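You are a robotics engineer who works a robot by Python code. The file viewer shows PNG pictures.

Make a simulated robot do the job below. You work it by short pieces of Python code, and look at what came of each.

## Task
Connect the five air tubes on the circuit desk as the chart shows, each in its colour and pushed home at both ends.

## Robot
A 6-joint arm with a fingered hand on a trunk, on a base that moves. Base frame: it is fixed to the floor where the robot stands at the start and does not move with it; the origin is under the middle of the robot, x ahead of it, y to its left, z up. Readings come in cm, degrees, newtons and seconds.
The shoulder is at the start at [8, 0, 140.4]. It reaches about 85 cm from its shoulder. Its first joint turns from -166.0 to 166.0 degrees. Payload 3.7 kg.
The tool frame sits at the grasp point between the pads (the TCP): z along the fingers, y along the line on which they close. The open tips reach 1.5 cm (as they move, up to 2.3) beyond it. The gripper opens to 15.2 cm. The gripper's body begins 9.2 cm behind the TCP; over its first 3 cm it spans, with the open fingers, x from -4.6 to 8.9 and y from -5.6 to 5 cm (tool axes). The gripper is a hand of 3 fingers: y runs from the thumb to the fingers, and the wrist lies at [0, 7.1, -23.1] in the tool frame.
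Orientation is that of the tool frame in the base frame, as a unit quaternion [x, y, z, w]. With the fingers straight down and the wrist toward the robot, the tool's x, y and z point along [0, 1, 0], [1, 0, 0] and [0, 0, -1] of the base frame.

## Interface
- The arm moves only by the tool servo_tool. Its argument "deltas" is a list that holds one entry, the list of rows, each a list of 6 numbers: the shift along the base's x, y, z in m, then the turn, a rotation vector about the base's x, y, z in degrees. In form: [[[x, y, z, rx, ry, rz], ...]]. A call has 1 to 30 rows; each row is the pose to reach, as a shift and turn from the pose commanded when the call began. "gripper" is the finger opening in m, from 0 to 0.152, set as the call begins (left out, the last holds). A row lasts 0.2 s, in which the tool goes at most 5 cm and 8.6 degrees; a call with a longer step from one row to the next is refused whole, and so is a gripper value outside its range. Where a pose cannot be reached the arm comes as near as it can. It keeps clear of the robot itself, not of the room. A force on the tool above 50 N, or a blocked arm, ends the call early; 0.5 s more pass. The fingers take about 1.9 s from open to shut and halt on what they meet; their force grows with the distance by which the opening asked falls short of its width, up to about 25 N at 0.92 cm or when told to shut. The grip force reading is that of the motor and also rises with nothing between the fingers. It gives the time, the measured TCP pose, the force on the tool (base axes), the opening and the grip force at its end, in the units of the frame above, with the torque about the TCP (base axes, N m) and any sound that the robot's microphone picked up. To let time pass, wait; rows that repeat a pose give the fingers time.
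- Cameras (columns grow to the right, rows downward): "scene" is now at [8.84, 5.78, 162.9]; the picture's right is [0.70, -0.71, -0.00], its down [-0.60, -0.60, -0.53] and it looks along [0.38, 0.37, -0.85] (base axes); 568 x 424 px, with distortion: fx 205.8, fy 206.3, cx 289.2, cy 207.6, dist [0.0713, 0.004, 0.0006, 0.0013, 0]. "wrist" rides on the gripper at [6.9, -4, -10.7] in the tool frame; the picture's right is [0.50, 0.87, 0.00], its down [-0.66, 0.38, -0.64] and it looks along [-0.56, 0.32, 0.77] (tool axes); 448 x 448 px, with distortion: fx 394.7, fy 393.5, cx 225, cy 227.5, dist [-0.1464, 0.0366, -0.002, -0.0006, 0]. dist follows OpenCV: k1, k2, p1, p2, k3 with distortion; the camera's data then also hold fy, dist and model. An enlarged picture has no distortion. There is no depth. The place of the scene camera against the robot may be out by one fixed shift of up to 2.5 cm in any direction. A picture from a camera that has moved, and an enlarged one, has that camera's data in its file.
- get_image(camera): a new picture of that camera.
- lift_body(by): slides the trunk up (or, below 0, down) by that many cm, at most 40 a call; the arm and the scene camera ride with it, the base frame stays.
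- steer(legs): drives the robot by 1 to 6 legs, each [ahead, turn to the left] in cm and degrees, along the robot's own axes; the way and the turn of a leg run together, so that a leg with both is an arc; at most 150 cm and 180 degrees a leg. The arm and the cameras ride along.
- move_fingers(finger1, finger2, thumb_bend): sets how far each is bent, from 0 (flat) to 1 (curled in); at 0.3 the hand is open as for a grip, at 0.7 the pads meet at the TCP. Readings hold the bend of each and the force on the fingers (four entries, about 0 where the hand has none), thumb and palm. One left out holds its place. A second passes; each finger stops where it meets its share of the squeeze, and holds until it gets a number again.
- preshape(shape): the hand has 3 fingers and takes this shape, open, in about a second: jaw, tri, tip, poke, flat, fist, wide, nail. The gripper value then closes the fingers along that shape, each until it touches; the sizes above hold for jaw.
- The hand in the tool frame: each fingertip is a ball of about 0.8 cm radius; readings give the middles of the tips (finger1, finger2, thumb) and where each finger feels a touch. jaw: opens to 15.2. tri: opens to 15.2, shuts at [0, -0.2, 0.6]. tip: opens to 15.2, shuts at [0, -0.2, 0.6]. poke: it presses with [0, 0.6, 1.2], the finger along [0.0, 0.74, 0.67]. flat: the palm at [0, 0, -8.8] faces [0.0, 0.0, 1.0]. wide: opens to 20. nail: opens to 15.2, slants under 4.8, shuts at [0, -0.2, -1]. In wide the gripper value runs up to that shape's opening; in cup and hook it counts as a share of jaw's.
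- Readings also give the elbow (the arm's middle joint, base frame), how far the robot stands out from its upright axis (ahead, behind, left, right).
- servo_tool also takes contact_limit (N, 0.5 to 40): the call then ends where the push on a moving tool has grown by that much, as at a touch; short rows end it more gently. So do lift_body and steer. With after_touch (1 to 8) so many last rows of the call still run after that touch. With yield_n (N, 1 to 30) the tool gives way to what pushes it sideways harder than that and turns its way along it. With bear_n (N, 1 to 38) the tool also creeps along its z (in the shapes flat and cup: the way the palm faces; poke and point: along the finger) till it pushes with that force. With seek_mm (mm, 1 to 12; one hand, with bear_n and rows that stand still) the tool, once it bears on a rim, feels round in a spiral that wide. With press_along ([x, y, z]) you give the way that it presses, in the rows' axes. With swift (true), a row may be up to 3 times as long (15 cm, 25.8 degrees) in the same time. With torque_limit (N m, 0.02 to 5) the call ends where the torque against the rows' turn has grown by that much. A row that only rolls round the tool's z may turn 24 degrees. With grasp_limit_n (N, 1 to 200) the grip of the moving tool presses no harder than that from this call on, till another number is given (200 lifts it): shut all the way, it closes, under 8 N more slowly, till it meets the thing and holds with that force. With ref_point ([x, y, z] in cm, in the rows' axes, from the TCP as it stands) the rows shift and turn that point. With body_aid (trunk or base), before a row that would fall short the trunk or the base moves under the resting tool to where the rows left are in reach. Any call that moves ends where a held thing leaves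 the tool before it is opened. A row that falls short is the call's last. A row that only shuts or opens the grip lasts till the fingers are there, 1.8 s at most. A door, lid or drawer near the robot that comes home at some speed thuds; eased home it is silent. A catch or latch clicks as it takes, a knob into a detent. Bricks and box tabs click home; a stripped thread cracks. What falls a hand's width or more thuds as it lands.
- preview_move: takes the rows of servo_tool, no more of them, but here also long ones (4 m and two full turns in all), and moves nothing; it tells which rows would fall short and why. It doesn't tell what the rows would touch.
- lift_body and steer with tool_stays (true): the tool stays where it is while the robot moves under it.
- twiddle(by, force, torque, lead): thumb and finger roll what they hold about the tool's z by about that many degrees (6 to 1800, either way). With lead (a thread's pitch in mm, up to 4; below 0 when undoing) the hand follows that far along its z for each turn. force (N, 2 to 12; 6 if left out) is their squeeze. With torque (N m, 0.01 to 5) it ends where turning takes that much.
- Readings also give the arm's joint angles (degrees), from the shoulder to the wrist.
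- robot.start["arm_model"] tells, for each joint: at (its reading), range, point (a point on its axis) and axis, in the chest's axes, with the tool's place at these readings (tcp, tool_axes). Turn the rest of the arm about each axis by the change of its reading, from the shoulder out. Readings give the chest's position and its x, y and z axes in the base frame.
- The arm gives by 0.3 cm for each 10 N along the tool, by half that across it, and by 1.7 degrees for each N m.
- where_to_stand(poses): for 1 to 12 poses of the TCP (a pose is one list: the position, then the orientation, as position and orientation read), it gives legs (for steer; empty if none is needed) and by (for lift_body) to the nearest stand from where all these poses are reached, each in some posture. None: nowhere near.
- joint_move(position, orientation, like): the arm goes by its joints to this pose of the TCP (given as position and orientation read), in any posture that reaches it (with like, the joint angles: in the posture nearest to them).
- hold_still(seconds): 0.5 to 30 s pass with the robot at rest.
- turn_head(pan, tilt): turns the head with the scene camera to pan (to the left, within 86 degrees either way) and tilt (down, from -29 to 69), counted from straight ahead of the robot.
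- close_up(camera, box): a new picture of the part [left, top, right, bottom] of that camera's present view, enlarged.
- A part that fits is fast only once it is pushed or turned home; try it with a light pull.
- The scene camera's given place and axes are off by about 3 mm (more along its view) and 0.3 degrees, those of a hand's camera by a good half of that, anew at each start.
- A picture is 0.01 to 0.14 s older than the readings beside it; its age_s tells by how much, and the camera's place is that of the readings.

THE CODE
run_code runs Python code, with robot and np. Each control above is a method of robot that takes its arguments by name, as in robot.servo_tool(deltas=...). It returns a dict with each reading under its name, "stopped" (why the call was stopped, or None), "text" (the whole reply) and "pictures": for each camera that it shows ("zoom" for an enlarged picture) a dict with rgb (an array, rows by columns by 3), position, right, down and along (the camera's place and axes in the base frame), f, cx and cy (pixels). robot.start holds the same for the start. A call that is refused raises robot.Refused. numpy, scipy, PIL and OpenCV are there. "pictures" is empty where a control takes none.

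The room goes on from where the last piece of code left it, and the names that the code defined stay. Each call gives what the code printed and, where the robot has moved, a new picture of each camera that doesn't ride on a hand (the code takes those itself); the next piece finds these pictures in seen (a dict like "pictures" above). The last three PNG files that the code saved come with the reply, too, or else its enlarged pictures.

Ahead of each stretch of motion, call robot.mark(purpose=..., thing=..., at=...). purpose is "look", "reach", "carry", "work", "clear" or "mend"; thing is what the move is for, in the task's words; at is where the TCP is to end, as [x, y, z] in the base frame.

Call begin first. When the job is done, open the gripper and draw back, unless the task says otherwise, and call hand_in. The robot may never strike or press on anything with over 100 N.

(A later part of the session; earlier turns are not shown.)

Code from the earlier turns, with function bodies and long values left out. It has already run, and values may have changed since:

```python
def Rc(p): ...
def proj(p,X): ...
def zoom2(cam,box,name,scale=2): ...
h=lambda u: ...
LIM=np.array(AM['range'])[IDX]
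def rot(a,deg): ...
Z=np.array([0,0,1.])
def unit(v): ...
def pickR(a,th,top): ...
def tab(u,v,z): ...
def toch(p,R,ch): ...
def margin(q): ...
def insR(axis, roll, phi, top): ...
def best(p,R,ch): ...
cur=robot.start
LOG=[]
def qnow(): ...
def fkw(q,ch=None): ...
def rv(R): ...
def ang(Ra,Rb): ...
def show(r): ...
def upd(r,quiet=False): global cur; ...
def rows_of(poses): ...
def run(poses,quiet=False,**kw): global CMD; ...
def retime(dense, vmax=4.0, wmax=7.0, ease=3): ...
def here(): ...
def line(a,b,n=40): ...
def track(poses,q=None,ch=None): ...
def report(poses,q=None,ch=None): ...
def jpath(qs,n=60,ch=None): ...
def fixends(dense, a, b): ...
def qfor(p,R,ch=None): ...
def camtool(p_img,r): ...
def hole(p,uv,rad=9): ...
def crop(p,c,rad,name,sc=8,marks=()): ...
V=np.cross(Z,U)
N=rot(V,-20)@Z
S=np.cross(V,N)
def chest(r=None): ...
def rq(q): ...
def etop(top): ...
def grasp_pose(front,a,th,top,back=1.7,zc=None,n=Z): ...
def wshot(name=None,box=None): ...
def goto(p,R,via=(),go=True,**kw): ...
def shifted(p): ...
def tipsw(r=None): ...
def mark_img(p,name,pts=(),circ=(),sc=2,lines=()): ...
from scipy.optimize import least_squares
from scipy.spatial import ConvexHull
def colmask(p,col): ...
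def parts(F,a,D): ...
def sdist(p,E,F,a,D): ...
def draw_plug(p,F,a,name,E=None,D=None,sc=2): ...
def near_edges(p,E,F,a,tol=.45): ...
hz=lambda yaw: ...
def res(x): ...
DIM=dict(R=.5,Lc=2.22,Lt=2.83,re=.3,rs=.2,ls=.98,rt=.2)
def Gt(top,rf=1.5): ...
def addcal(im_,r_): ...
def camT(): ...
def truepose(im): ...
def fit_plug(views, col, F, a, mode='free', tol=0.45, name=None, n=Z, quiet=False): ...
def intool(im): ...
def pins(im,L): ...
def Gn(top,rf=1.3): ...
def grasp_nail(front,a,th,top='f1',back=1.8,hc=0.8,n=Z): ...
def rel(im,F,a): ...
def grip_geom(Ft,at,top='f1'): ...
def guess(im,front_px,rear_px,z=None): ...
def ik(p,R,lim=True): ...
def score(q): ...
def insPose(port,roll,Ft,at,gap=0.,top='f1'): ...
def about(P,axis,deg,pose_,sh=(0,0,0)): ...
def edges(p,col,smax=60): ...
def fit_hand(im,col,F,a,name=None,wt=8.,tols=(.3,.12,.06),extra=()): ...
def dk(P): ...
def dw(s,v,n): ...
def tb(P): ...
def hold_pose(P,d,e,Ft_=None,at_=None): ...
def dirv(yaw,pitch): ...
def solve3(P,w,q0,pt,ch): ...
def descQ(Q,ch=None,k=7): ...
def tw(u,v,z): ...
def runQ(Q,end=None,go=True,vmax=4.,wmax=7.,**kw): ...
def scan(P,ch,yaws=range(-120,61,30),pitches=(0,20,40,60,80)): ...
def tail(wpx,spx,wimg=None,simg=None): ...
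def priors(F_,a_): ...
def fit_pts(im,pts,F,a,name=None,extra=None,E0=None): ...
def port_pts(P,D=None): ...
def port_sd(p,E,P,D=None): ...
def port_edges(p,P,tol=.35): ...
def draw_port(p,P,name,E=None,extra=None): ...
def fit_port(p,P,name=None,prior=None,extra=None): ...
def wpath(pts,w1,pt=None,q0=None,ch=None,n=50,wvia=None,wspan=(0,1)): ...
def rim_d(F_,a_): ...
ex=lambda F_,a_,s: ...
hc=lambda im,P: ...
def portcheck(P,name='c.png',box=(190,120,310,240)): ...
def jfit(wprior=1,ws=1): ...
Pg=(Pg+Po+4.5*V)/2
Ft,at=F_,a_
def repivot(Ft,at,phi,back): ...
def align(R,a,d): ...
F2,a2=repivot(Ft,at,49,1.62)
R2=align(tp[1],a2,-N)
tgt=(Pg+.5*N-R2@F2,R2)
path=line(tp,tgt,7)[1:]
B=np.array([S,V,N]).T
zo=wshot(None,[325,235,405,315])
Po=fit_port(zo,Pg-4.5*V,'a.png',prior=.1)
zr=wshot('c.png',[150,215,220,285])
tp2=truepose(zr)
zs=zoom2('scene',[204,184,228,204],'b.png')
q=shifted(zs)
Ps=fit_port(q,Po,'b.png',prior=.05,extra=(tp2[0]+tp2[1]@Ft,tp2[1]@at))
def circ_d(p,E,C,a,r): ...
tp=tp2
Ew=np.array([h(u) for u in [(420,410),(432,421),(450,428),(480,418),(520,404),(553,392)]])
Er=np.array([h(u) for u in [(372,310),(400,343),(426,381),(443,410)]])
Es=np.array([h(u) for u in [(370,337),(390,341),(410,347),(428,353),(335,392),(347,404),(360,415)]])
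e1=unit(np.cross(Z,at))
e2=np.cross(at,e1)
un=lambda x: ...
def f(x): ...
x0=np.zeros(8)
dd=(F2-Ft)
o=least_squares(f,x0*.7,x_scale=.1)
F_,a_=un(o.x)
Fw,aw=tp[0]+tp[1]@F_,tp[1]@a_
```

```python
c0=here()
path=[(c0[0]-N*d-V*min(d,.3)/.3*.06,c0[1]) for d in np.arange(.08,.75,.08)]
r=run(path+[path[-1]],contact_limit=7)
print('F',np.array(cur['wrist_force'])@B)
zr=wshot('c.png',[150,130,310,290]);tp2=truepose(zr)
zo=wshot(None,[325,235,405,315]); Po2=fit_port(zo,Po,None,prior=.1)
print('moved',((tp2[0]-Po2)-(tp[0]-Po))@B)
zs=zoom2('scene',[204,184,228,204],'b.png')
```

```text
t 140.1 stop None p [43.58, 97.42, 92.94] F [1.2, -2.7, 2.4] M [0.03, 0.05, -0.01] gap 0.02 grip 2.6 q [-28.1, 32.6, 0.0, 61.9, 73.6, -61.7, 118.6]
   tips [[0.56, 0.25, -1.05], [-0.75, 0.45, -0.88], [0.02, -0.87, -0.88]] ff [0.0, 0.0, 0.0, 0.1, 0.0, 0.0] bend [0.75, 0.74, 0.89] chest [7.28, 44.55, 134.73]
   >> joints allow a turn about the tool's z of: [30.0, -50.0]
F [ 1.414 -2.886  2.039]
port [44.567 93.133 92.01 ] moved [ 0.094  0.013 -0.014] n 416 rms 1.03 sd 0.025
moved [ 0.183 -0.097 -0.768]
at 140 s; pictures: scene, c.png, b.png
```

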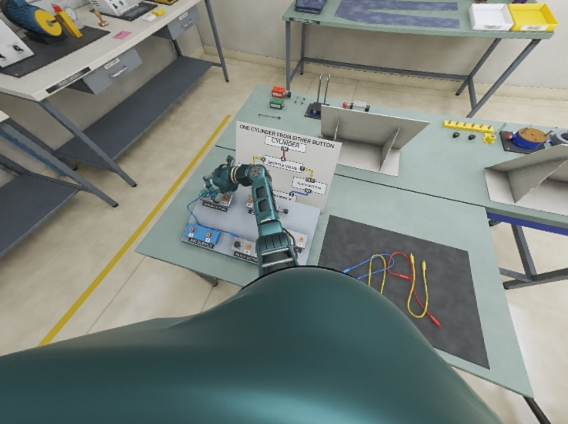

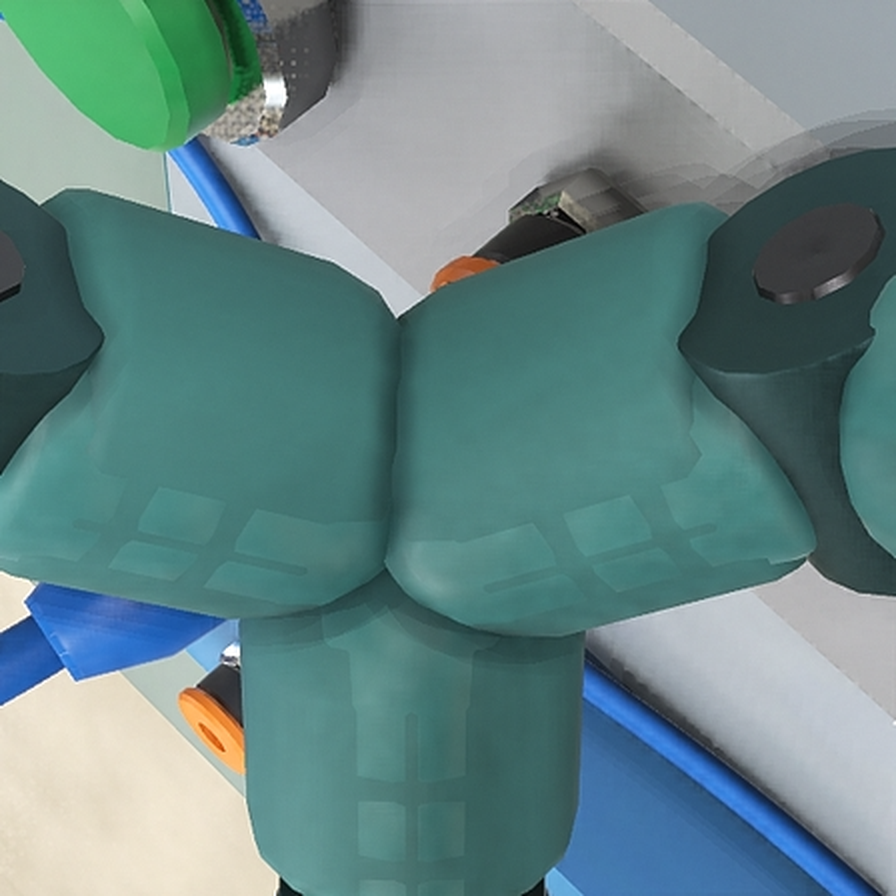

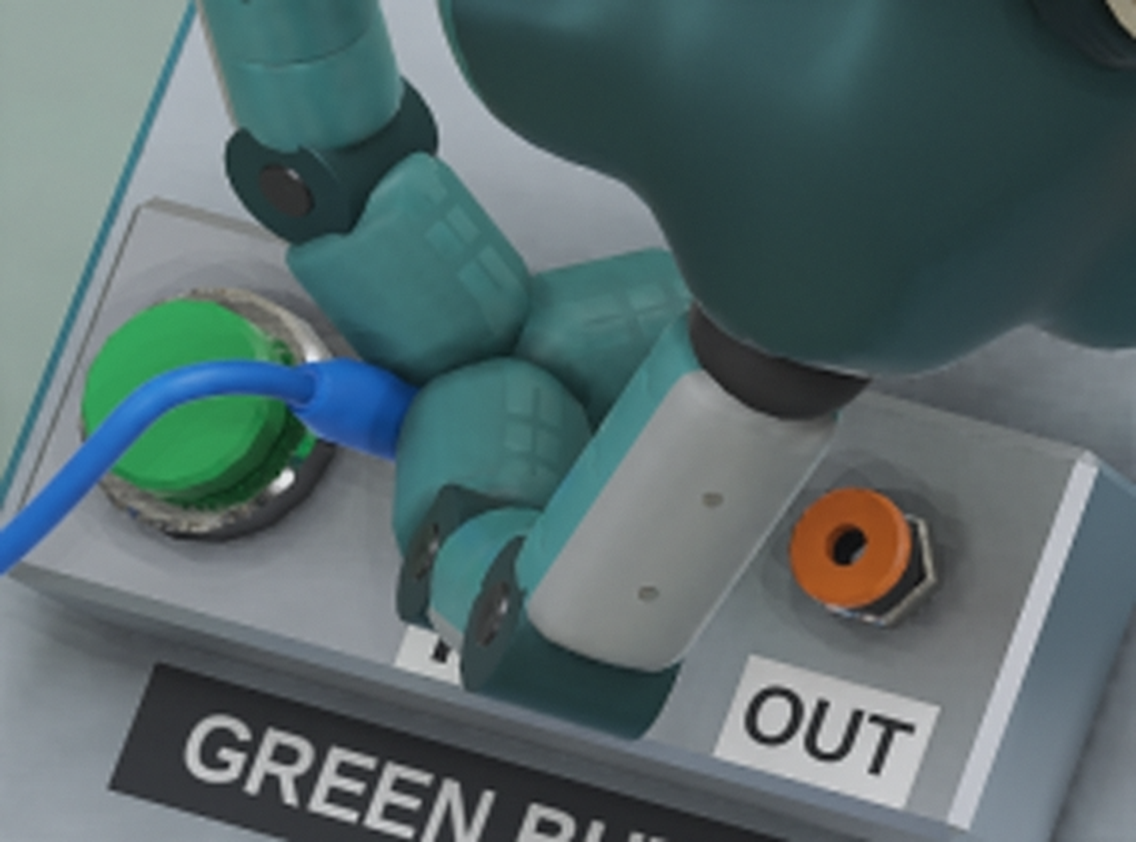

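```python
zr=wshot('a.png',[140,210,220,290]);tp=truepose(zr)
Po=Po2
q=shifted(zs); Ps=fit_port(q,Po,None,prior=.2);q['position']=q['position']+(Po-Ps)
Pgi=Po+4.5*V
a0=unit(-N+.15*S-.15*V);F0=Pgi+.7*(-a0)
draw_plug(q,F0,a0,'b.png');draw_plug(zr,F0,a0,'c.png')
```

```text
port [44.034 92.08  93.167] moved [-0.534 -1.053  1.156] n 170 rms 0.52 sd 0.349
at 140 s; pictures: a.png, b.png, c.png
```

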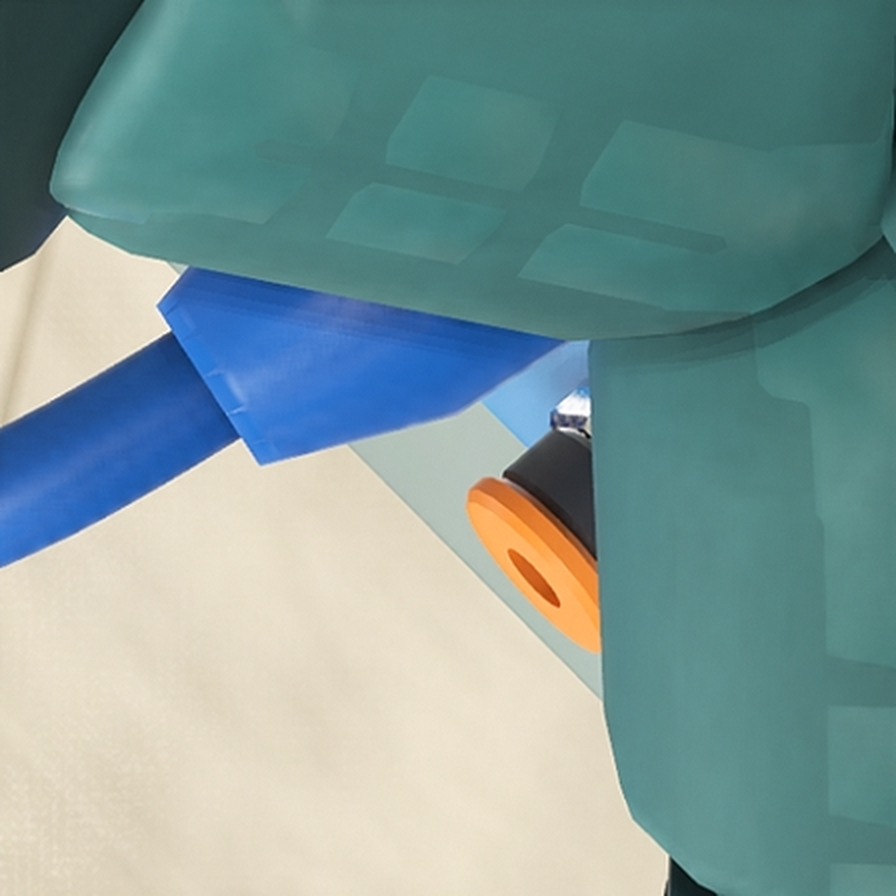

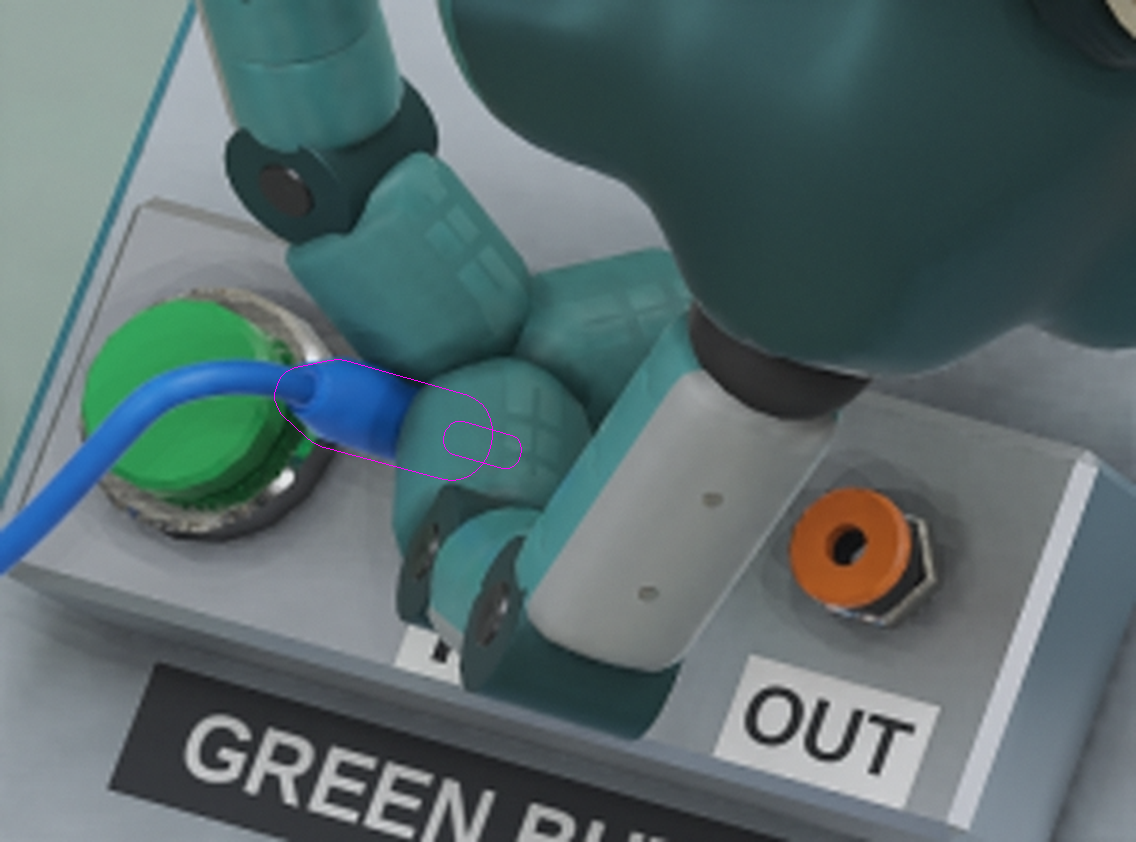

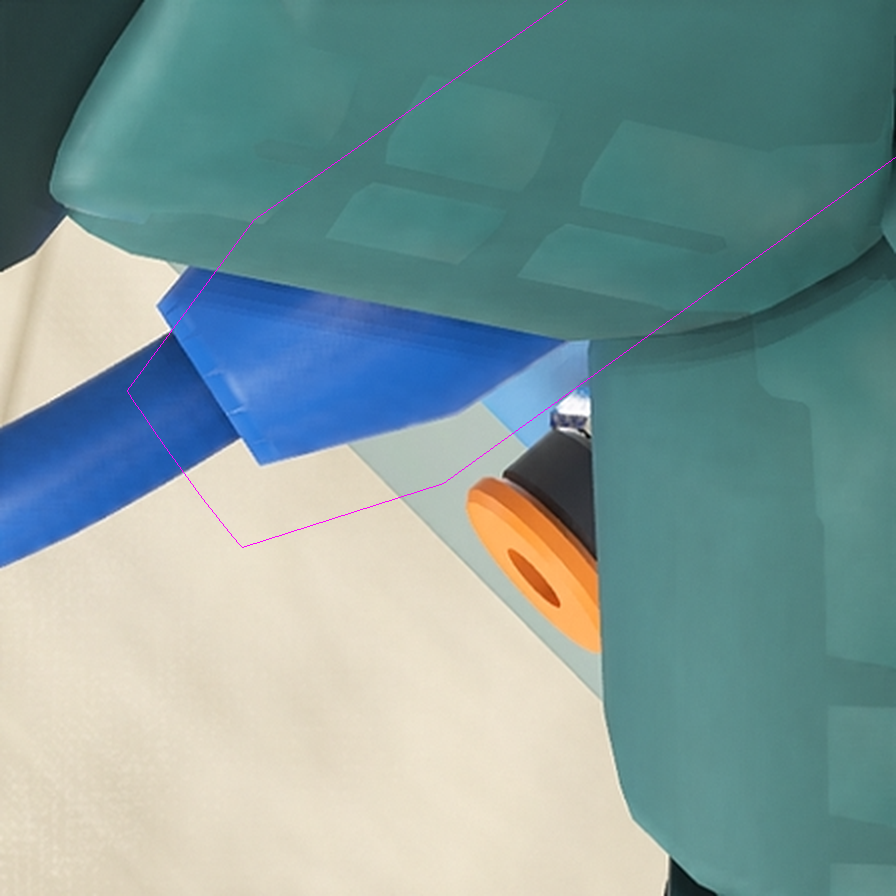

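```python
Ew=np.array([h(u) for u in [(190,269),(174,287),(160,306),(168,326),(245,441),(260,463),(310,452),(380,435),(440,420),(490,399),(525,368),(556,344)] if u!=(490,399)]+[h((482,399))])
Es=np.array([h(u) for u in [(335,359),(355,361),(380,370),(405,380),(305,415),(320,434),(345,446),(370,452),(390,457)]])
def fit2(F0,a0,views,extra=None):
    e1=unit(np.cross(S,a0));e2=np.cross(a0,e1)
    un=lambda x:(F0+x[0]*a0+x[1]*e1+x[3]*e2,unit(a0+x[2]*e1+x[4]*e2))
    def f(x):
        F_,a_=un(x)
        return np.concatenate([sdist(p,E,F_+(x[5:8] if sh else 0),a_,DIM)/sg for p,E,sg,sh in views]+[x[5:8]/.05]+([extra(F_,a_)] if extra else []))
    o=least_squares(f,np.zeros(8),x_scale=.1,loss='soft_l1');print(np.round(o.fun,1),'sd',np.sqrt(np.diag(np.linalg.pinv(o.jac.T@o.jac)))[:5]);return un(o.x)
Fw,aw=fit2(F0,a0,[(zr,Ew,1,0),(q,Es,1.5,1)])
print('tip rel port',(Fw+aw*.98-Pgi)@B,'axis',aw@B)
draw_plug(q,Fw,aw,'b.png',Es);draw_plug(zr,Fw,aw,'c.png',Ew)
grip_geom(tp[1].T@(Fw-tp[0]),tp[1].T@aw)
```

```text
[-1.1 -0.4 -0.7 -0.3 -1.2  1.3 -1.5  0.3  1.6 -0.5 -1.6  0.   0.1 -1.  -1.6 -2.5 -2.1 -0.7 -0.3 -0.6 -0.7  1.5 -1.2 -0.3] sd [0.008 0.051 0.022 0.135 0.041]
tip rel port [ 0.082  0.003 -0.488] axis [ 0.146 -0.168 -0.975]
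plug in tool [-0.138  0.081  0.557] [0.702 0.535 0.47 ] phi 62.0 lat 0.14 yaw 6.4
   f1 (fwd,lat,up) [-0.174  0.176  1.743]
   f2 (fwd,lat,up) [-0.907  0.942  0.93 ]
   th (fwd,lat,up) [-1.073 -0.545  1.244]
at 140 s; pictures: b.png, c.png
```

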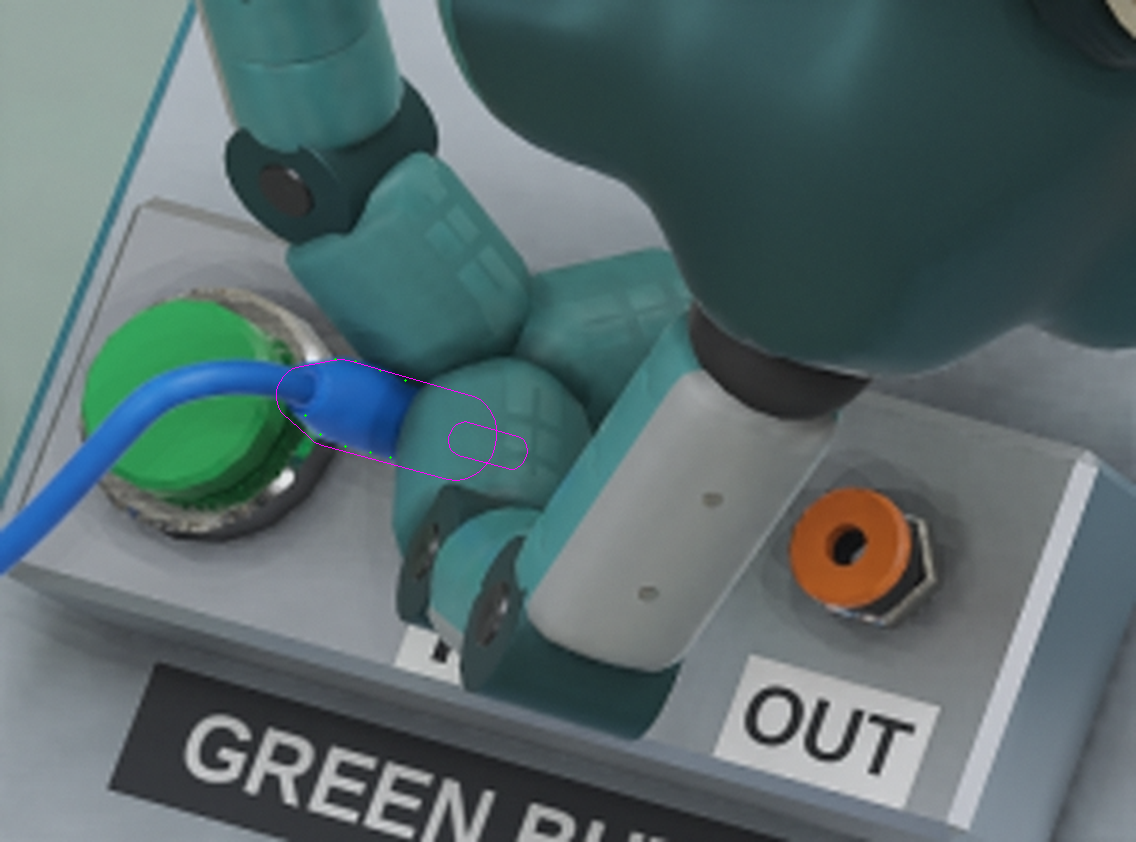

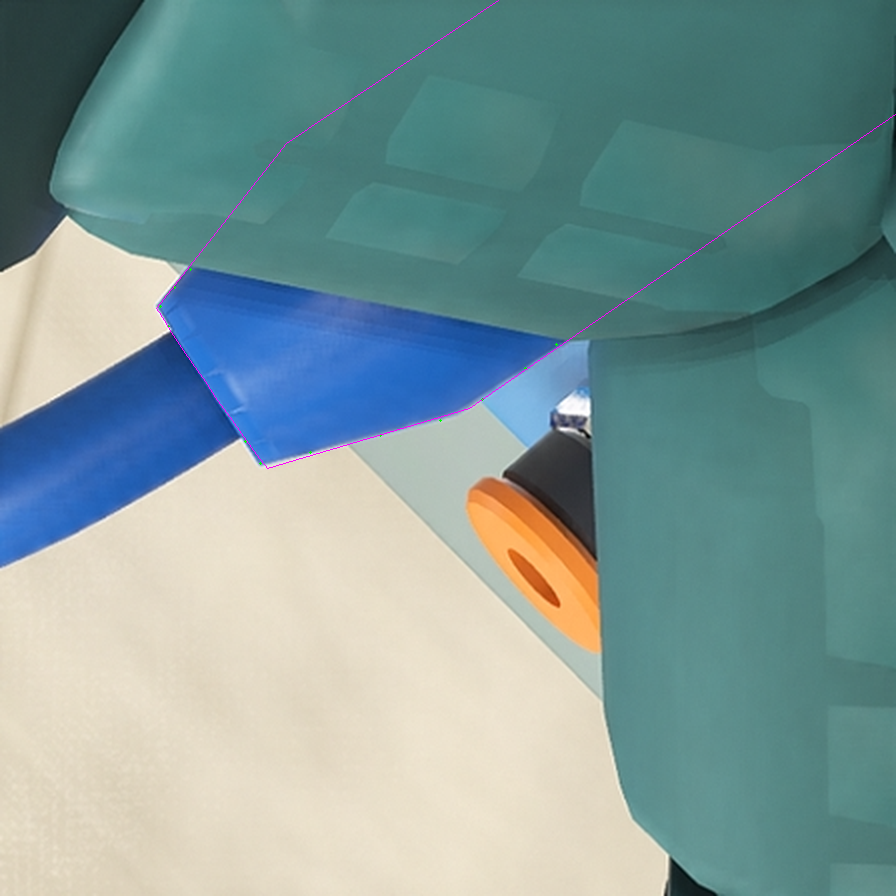

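```python
seen_=set()
for L in LOG:
    if L.get('shape')=='nail':
        k=round(L['finger_gap'],1)
        if k not in seen_: seen_.add(k);print(L['finger_gap'],L['fingertips'],L['bend'],L['finger forces'] if 'finger forces' in L else '')
print(cur.keys())
```

```text
14.08 [[6.85, 3.97, 0.73], [-6.88, 4.0, 0.78], [0.0, -8.23, 0.73]] [0.32, 0.32, 0.33] [0.0, 0.0, 0.1, 0.1, 0.0, 0.0]
2.47 [[1.82, 1.05, -0.98], [-1.85, 0.98, -0.98], [0.01, -2.01, -0.99]] [0.7, 0.7, 0.56] [0.1, 0.0, 0.1, 0.0, 0.1, 0.0]
2.39 [[1.82, 1.05, -0.98], [-1.85, 0.98, -0.98], [0.01, -2.01, -0.99]] [0.7, 0.7, 0.56] [0.0, 0.0, 0.0, 0.0, 0.7, 0.0]
0.74 [[0.12, 0.17, -1.24], [-1.24, 0.69, -1.1], [0.05, -1.41, -0.98]] [0.78, 0.73, 0.59] [2.2, 7.8, 0.0, 0.1, 5.2, 0.0]
0.61 [[0.12, 0.17, -1.24], [-1.17, 0.65, -0.99], [0.05, -1.41, -0.98]] [0.78, 0.73, 0.59] [1.9, 3.6, 0.0, 0.1, 3.6, 0.1]
0.0 [[0.49, 0.3, -1.11], [-0.87, 0.53, -0.81], [-0.03, -1.07, -0.86]] [0.76, 0.73, 0.62] [0.1, 0.0, 0.0, 0.0, 0.1, 0.0]
1.88 [[1.65, 0.95, -1.0], [-1.57, 0.92, -0.97], [0.08, -1.8, -0.85]] [0.71, 0.71, 0.57] [0.0, 0.0, 0.0, 0.0, 0.1, 0.0]
1.99 [[1.65, 0.95, -1.0], [-1.57, 0.92, -0.97], [0.0, -1.57, -1.13]] [0.71, 0.71, 0.58] [0.0, 0.0, 0.0, 0.1, 5.5, 0.0]
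2.07 [[1.65, 0.95, -1.0], [-1.57, 0.92, -0.97], [-0.01, -1.97, -0.68]] [0.71, 0.71, 0.56] [0.0, 0.1, 0.0, 0.1, 6.3, 0.0]
0.2 [[0.65, 0.42, -1.1], [-0.87, 0.51, -1.21], [-0.04, -0.72, -0.97]] [0.75, 0.75, 0.89] [0.1, 0.0, 0.1, 0.0, 0.0, 0.1]
1.77 [[1.48, 0.83, -0.99], [-1.57, 0.81, -1.0], [-0.02, -1.71, -1.0]] [0.71, 0.71, 0.57] [0.0, 0.0, 0.0, 0.0, 0.0, 0.0]
0.5 [[0.43, 0.26, -1.31], [-1.29, 0.69, -0.93], [0.05, -1.19, -0.84]] [0.77, 0.72, 0.6] [7.2, 17.3, 0.0, 0.0, 14.7, 0.1]
0.43 [[0.31, 0.2, -1.18], [-1.07, 0.54, -1.02], [-0.01, -1.04, -1.06]] [0.77, 0.73, 0.92] [0.0, 11.8, 0.0, 0.0, 17.2, 0.0]
dict_keys(['stopped', 'text', 'time', 'position', 'orientation', 'wrist_force', 'moment', 'finger_gap', 'grasp_force', 'shape', 'bend', 'finger forces', 'fingertips', 'joint angles', 'elbow', "joints allow a turn about the tool's z of", 'trunk travel left (down, up)', 'robot x, y, heading', 'stands out', 'chest position', 'chest axes', 'head pan, tilt', 'pictures'])
at 140 s; pictures: none, as the robot has not moved
```

```python
def aphi(phi): return np.sin(np.radians(phi))*etop('f1')+np.cos(np.radians(phi))*np.array([0,0,1.])
TC=np.array([0,0,-1.0])
def cage(P,roll,phi,hgt):
    # tool pose with the middle of the three tips hgt above collar top P
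    p,R=insPose(P,roll,TC,aphi(max(phi,.01)),hgt);return p,R
for phi in (49,30,20,10,0):
    print(phi,[(ro,rq(best(*cage(Pgi,ro,phi,2.0),chest())[1]) if best(*cage(Pgi,ro,phi,2.0),chest())[1] is not None else None) for ro in (-20,-42,-60)])
print(LIM)
```

```text
49 [(-20, None), (-42, (-30, 40, 53, 69, -67, 123)), (-60, (-31, 27, 72, 66, -51, 135))]
30 [(-20, (-36, 48, 49, 48, -78, 117)), (-42, (-36, 34, 71, 44, -65, 136)), (-60, (-38, 26, 82, 34, -52, 153))]
20 [(-20, (-40, 43, 61, 38, -77, 121)), (-42, (-41, 33, 76, 31, -65, 140)), (-60, (-43, 27, 84, 18, -54, 160))]
10 [(-20, (-43, 39, 69, 28, -76, 122)), (-42, (-45, 33, 79, 18, -64, 144)), (-60, (-48, 29, 83, 4, -57, 165))]
0 [(-20, (-48, 36, 74, 17, -73, 123)), (-42, (-50, 33, 78, 5, -64, 147)), (-60, (-52, 32, 79, -9, -59, 169))]
[[-164.  164.]
 [ -66.  124.]
 [   2.  147.]
 [-164.  164.]
 [-115.   55.]
 [-172.  172.]]
at 140 s; pictures: none, as the robot has not moved
```

```python
CMD=tp
e_=rot(N,-42)@S
T1=cage(Pgi-.15*e_,-42,15,2.05)
T0=(tp[0]+.35*N+.1*e_,tp[1])
c0=T0[0]+T0[1]@TC;c1=T1[0]+T1[1]@TC
dense=[]
for f,(p,R) in zip(np.linspace(0,1,30),line(T0,T1,30)):
    c=c0+(c1-c0)*f;dense.append((c-R@TC,R))
path=line(tp,T0,4)[1:]+retime(dense,1.0,5.5)
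report(path)
tips0=np.array([[1.82,1.05,-.98],[-1.85,.98,-.98],[0,-2.01,-.99]])
for p,R in path[2:]:
    T=p+tips0@R.T;print(np.round([np.linalg.norm(np.cross(t-Fw,aw))-1.3 for t in T],2),np.round((T-Pgi)@N,2))
robot.mark(purpose='mend',thing='blue tube plug at green button IN: deeper grip',at=[float(x) for x in T1[0]])
r=run(path,gripper=.025,contact_limit=6)
zr=wshot('a.png',[130,130,320,320]);zs=zoom2('scene',[198,178,234,208],'b.png')
```

```text
13 rows; qmin [-43.  31.  62.  24. -65. 118.] qmax [-28.  33.  78.  74. -61. 142.] end [-43.  33.  78.  24. -65. 142.] maxstep 7.5
[1.28 0.77 0.73] [0.21 2.41 2.74]
[1.27 0.76 0.7 ] [0.24 2.41 2.73]
[1.26 0.72 0.62] [0.31 2.4  2.71]
[1.24 0.67 0.52] [0.43 2.4  2.67]
[1.2  0.63 0.4 ] [0.61 2.38 2.62]
[1.16 0.61 0.33] [0.8  2.37 2.56]
[1.1  0.62 0.3 ] [1.   2.36 2.49]
[1.03 0.64 0.31] [1.2  2.34 2.41]
[0.97 0.68 0.34] [1.35 2.33 2.35]
[0.93 0.7  0.37] [1.45 2.32 2.32]
[0.91 0.72 0.39] [1.49 2.32 2.3 ]
t 143.1 stop None p [42.66, 97.62, 92.92] F [-0.6, -0.5, 0.2] M [-0.01, 0.01, 0.01] gap 2.56 grip 0.0 q [-43.2, 32.3, 0.0, 78.8, 24.1, -64.7, 142.5]
   tips [[1.81, 1.07, -0.96], [-1.82, 1.2, -1.04], [0.07, -2.09, -0.86]] ff [0.0, 0.1, 0.1, 0.0, 0.0, 0.1] bend [0.69, 0.69, 0.55] chest [7.24, 44.61, 134.73]
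   >> joints allow a turn about the tool's z of: [20.0, -100.0]
at 143 s; pictures: scene, a.png, b.png
```

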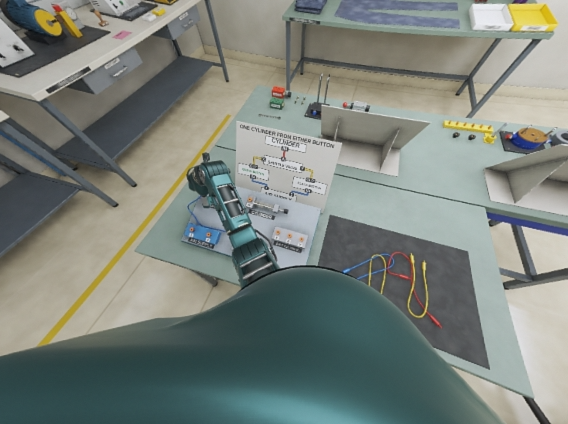

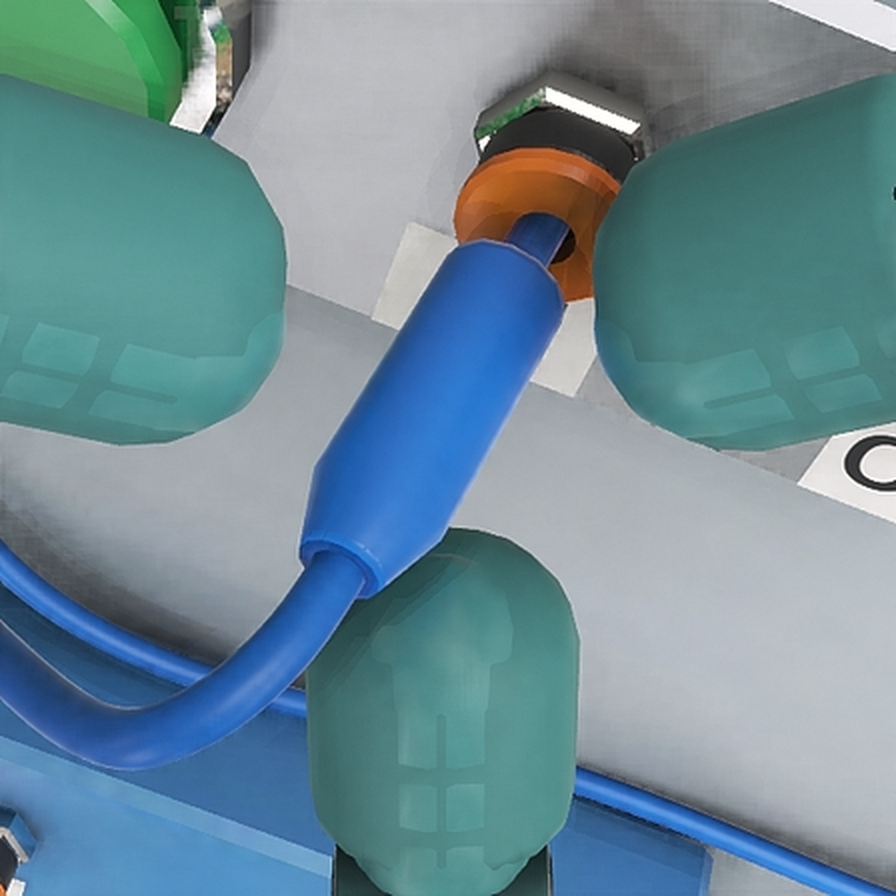

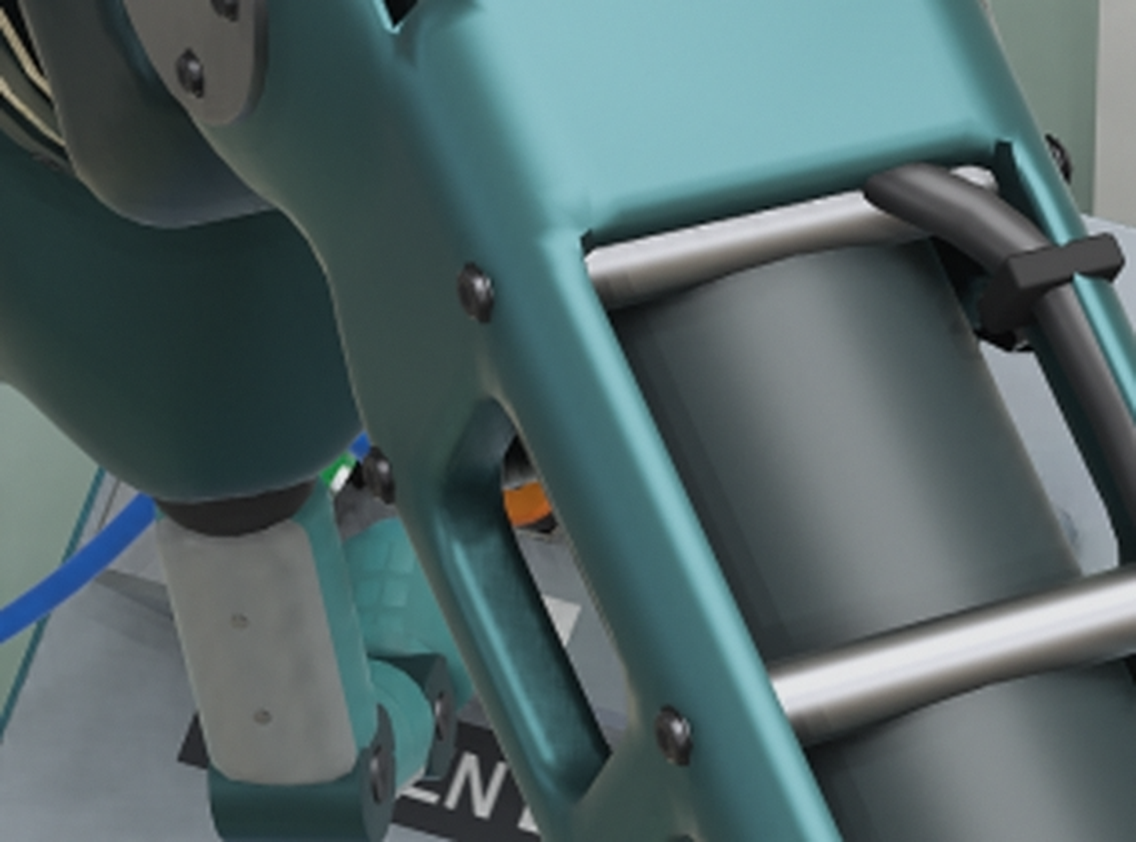

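```python
tp=truepose(zr)
Pq=fit_port(zr,Pgi,'b.png',prior=.05)
F1,a1=fit_plug([zr],'b',Fw,aw,'free',.35,'a.png',n=S)
print('tip rel port',(F1+a1*.98-Pq)@B,'axis',a1@B)
print('cage centre rel port',(tp[0]+tp[1]@TC-Pq)@B)
T=tipsw();print([(np.round((t-F1)@a1,2),np.round(np.linalg.norm(np.cross(t-F1,a1)),2)) for t in T])
```

```text
port [43.528 97.392 92.045] moved [-0.133 -0.148  0.034] n 117 rms 0.37 sd 0.048
fit free [43.049 97.425 92.154] [ 0.484 -0.068 -0.872] n 307 med 0.27
tip rel port [-0.266 -0.032 -0.697] axis [ 0.134 -0.164 -0.977]
cage centre rel port [-0.179  0.172  2.111]
[(np.float64(-0.77), np.float64(2.27)), (np.float64(-2.17), np.float64(1.92)), (np.float64(-2.15), np.float64(2.01))]
at 143 s; pictures: b.png, a.png
```

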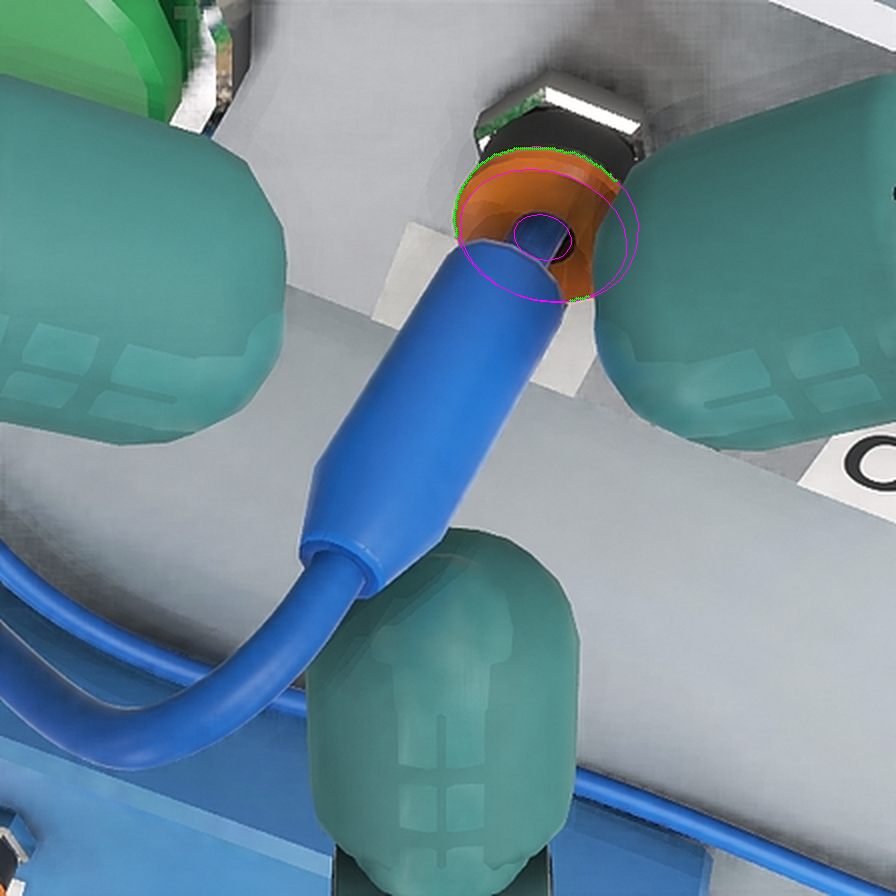

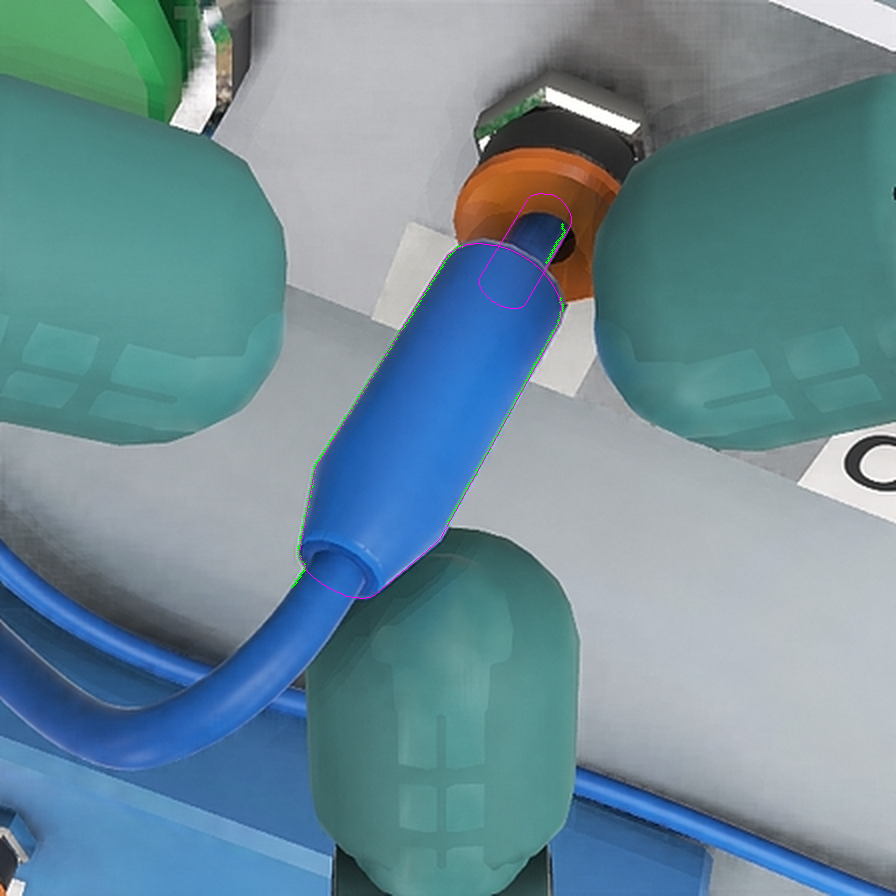

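```python
CMD=tp
T2=(tp[0]+.16*S-.15*V-.1*N,tp[1])
robot.mark(purpose='reach',thing='blue tube plug at green button IN',at=[float(x) for x in T2[0]])
r=run(line(tp,T2,5)[1:]+[T2]*2,gripper=0.0,grasp_limit_n=18)
print('F',np.array(cur['wrist_force'])@B)
zr=wshot('a.png',[130,130,320,320])
```

```text
t 145.1 stop None p [43.04, 97.4, 92.93] F [0.1, -2.1, 1.2] M [-0.04, -0.04, -0.03] gap 0.81 grip 18.3 q [-42.9, 32.4, 0.0, 78.5, 24.3, -64.6, 142.0]
   tips [[0.96, 0.53, -0.99], [-0.93, 0.54, -1.17], [0.08, -1.1, -1.06]] ff [11.9, 14.5, 0.0, 0.0, 15.1, 0.0] bend [0.74, 0.74, 0.92] chest [7.27, 44.55, 134.72]
   >> mean force: [1.43, -2.38, 1.12]
   >> touch: [[0.41, 0.25, -0.36], [-0.64, 0.18, -1.14], [-0.05, -0.63, -1.23]]
   >> joints allow a turn about the tool's z of: [20.0, -100.0]
F [ 0.105 -2.077  1.239]
at 145 s; pictures: scene, a.png
```

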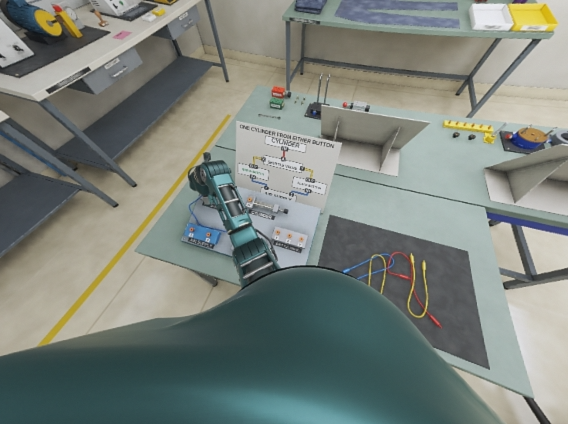

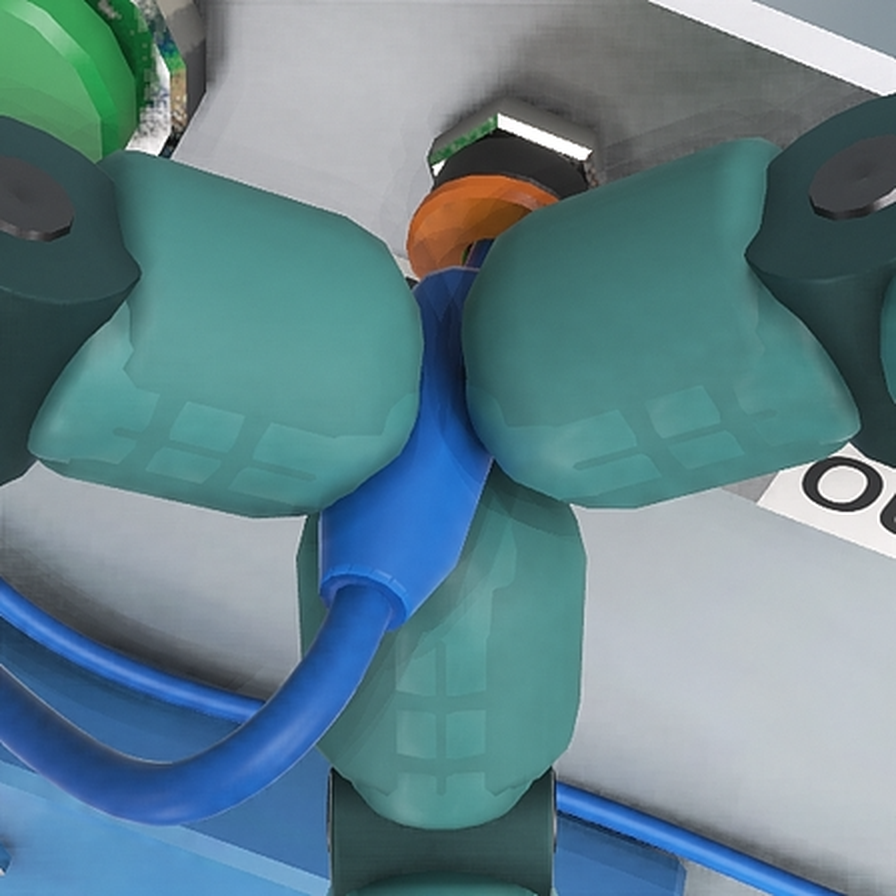

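```python
c0=here()
path=[(c0[0]-N*d-V*min(d,.2)/.2*.05,c0[1]) for d in np.arange(.1,1.15,.1)]
robot.mark(purpose='work',thing='push blue tube plug home in green button IN',at=[float(x) for x in c0[0]-.55*N])
r=run(path,contact_limit=14)
print('F',np.array(cur['wrist_force'])@B)
zr=wshot('a.png',[130,130,320,320]);print(r['text'])
Pq2=fit_port(zr,Pq,'b.png',prior=.05);tp2=truepose(zr);print('cage centre rel port',(tp2[0]+tp2[1]@TC-Pq2)@B)
```

```text
t 147.5 stop None p [43.12, 97.35, 92.75] F [-2.2, -5.4, 13.2] M [-0.04, -0.03, -0.07] gap 0.88 grip 18.2 q [-42.6, 32.6, 0.0, 77.2, 24.8, -63.4, 141.1]
   tips [[1.06, 0.62, -1.16], [-0.93, 0.54, -1.17], [0.08, -1.1, -1.06]] ff [17.2, 18.5, 0.0, 0.0, 16.8, 0.1] bend [0.74, 0.74, 0.93] chest [7.05, 44.18, 134.8]
   >> touch: [[0.43, 0.29, -0.35], [-0.63, 0.2, -0.9], [-0.07, -0.66, -1.17]]
   >> joints allow a turn about the tool's z of: [20.0, -90.0]
F [ 1.468 -4.846 13.513]
time: 147.5
position: [43.12, 97.35, 92.75]
orientation: [0.993, 0.01, 0.06, -0.105]
wrist_force: [-2.2, -5.4, 13.2]
moment: [-0.04, -0.03, -0.07]
finger_gap: 0.88
grasp_force: 18.2
shape: nail
bend: [0.74, 0.74, 0.93]
finger forces: [17.2, 18.5, 0.0, 0.0, 16.8, 0.1]
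fingertips: [[1.06, 0.62, -1.16], [-0.93, 0.54, -1.17], [0.08, -1.1, -1.06]]
touch: [[0.43, 0.29, -0.35], [-0.63, 0.2, -0.9], [-0.07, -0.66, -1.17]]
joint angles: [-42.6, 32.6, 0.0, 77.2, 24.8, -63.4, 141.1]
elbow: [26.97, 63.97, 107.95]
joints allow a turn about the tool's z of: [20.0, -90.0]
trunk travel left (down, up): [-70.8, 13.2]
robot x, y, heading: [7.28, 44.43, 13.9]
stands out: [56.0, 26.8, 48.7, 30.4]
chest position: [7.05, 44.18, 134.8]
chest axes: [[0.9698, 0.244, 0.0021], [-0.244, 0.9698, 0.002], [-0.0015, -0.0025, 1.0]]
head pan, tilt: [15.1, 58.0]
port [43.499 97.338 92.059] moved [-0.03  -0.055  0.015] n 74 rms 0.32 sd 0.053
cage centre rel port [ 0.165 -0.138  1.734]
at 148 s; pictures: scene, a.png, b.png
```

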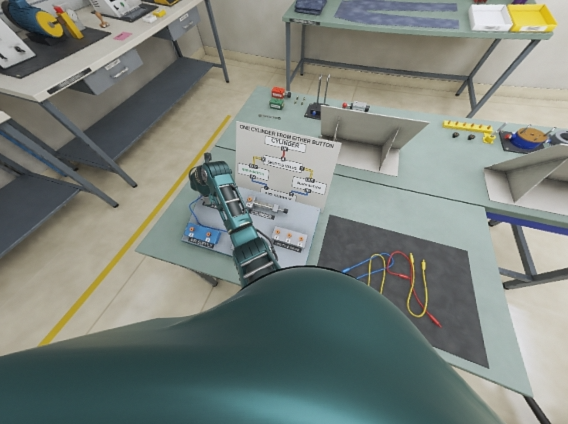

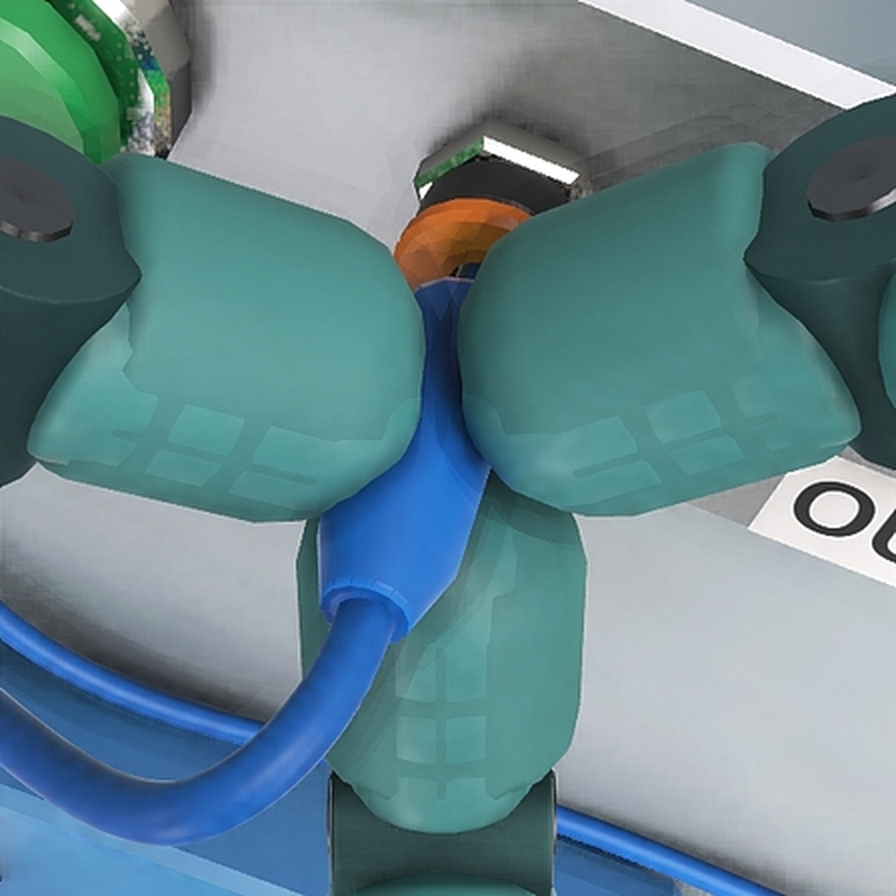

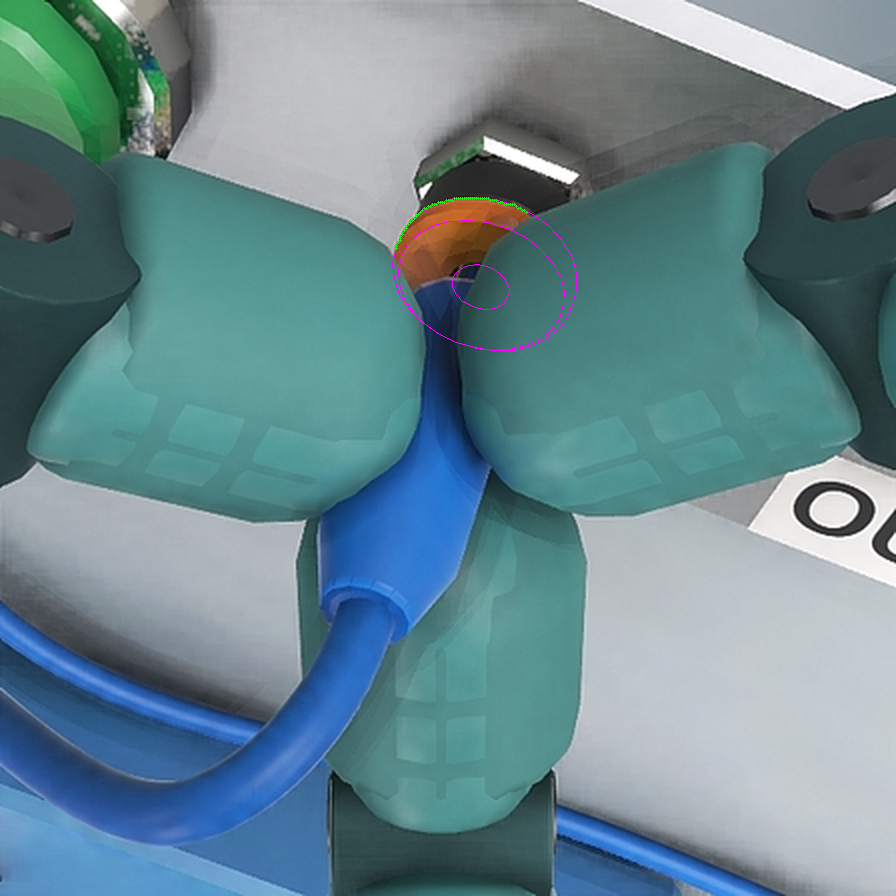

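```python
zr=wshot('c.png',[180,150,280,280]);tp=truepose(zr)
Pq2=fit_port(zr,Pq2,'b.png',prior=.03)
F2,a2=fit_plug([zr],'b',Pq2+.4*N,unit(-N+.1*S-.1*V),'free',.3,'a.png',n=S)
print('front',(F2-Pq2)@B,'tip rel port',(F2+a2*.98-Pq2)@B,'axis',a2@B)
grip_geom(tp[1].T@(F2-tp[0]),tp[1].T@a2)
print('ray',unit(F2-zr['position'])@B)
```

```text
port [43.492 97.336 92.066] moved [-0.006 -0.001  0.007] n 110 rms 0.39 sd 0.031
fit free [43.352 97.23  92.187] [ 0.623  0.093 -0.777] n 43 med 0.42
front [-0.107 -0.076  0.168] tip rel port [ 0.211 -0.109 -0.758] axis [ 0.325 -0.034 -0.945]
plug in tool [0.06  0.217 0.567] [0.522 0.091 0.848] phi 32.0 lat 0.16 yaw -10.4
   f1 (fwd,lat,up) [-0.905 -0.511  1.75 ]
   f2 (fwd,lat,up) [-1.96   0.392  0.323]
   th (fwd,lat,up) [-1.489 -1.467  0.115]
   touch f1 [-0.577 -0.312  0.743]
   touch f2 [-1.606  0.015  0.223]
   touch th [-1.621 -1.044  0.295]
ray [-0.691 -0.054 -0.721]
at 148 s; pictures: c.png, b.png, a.png
```

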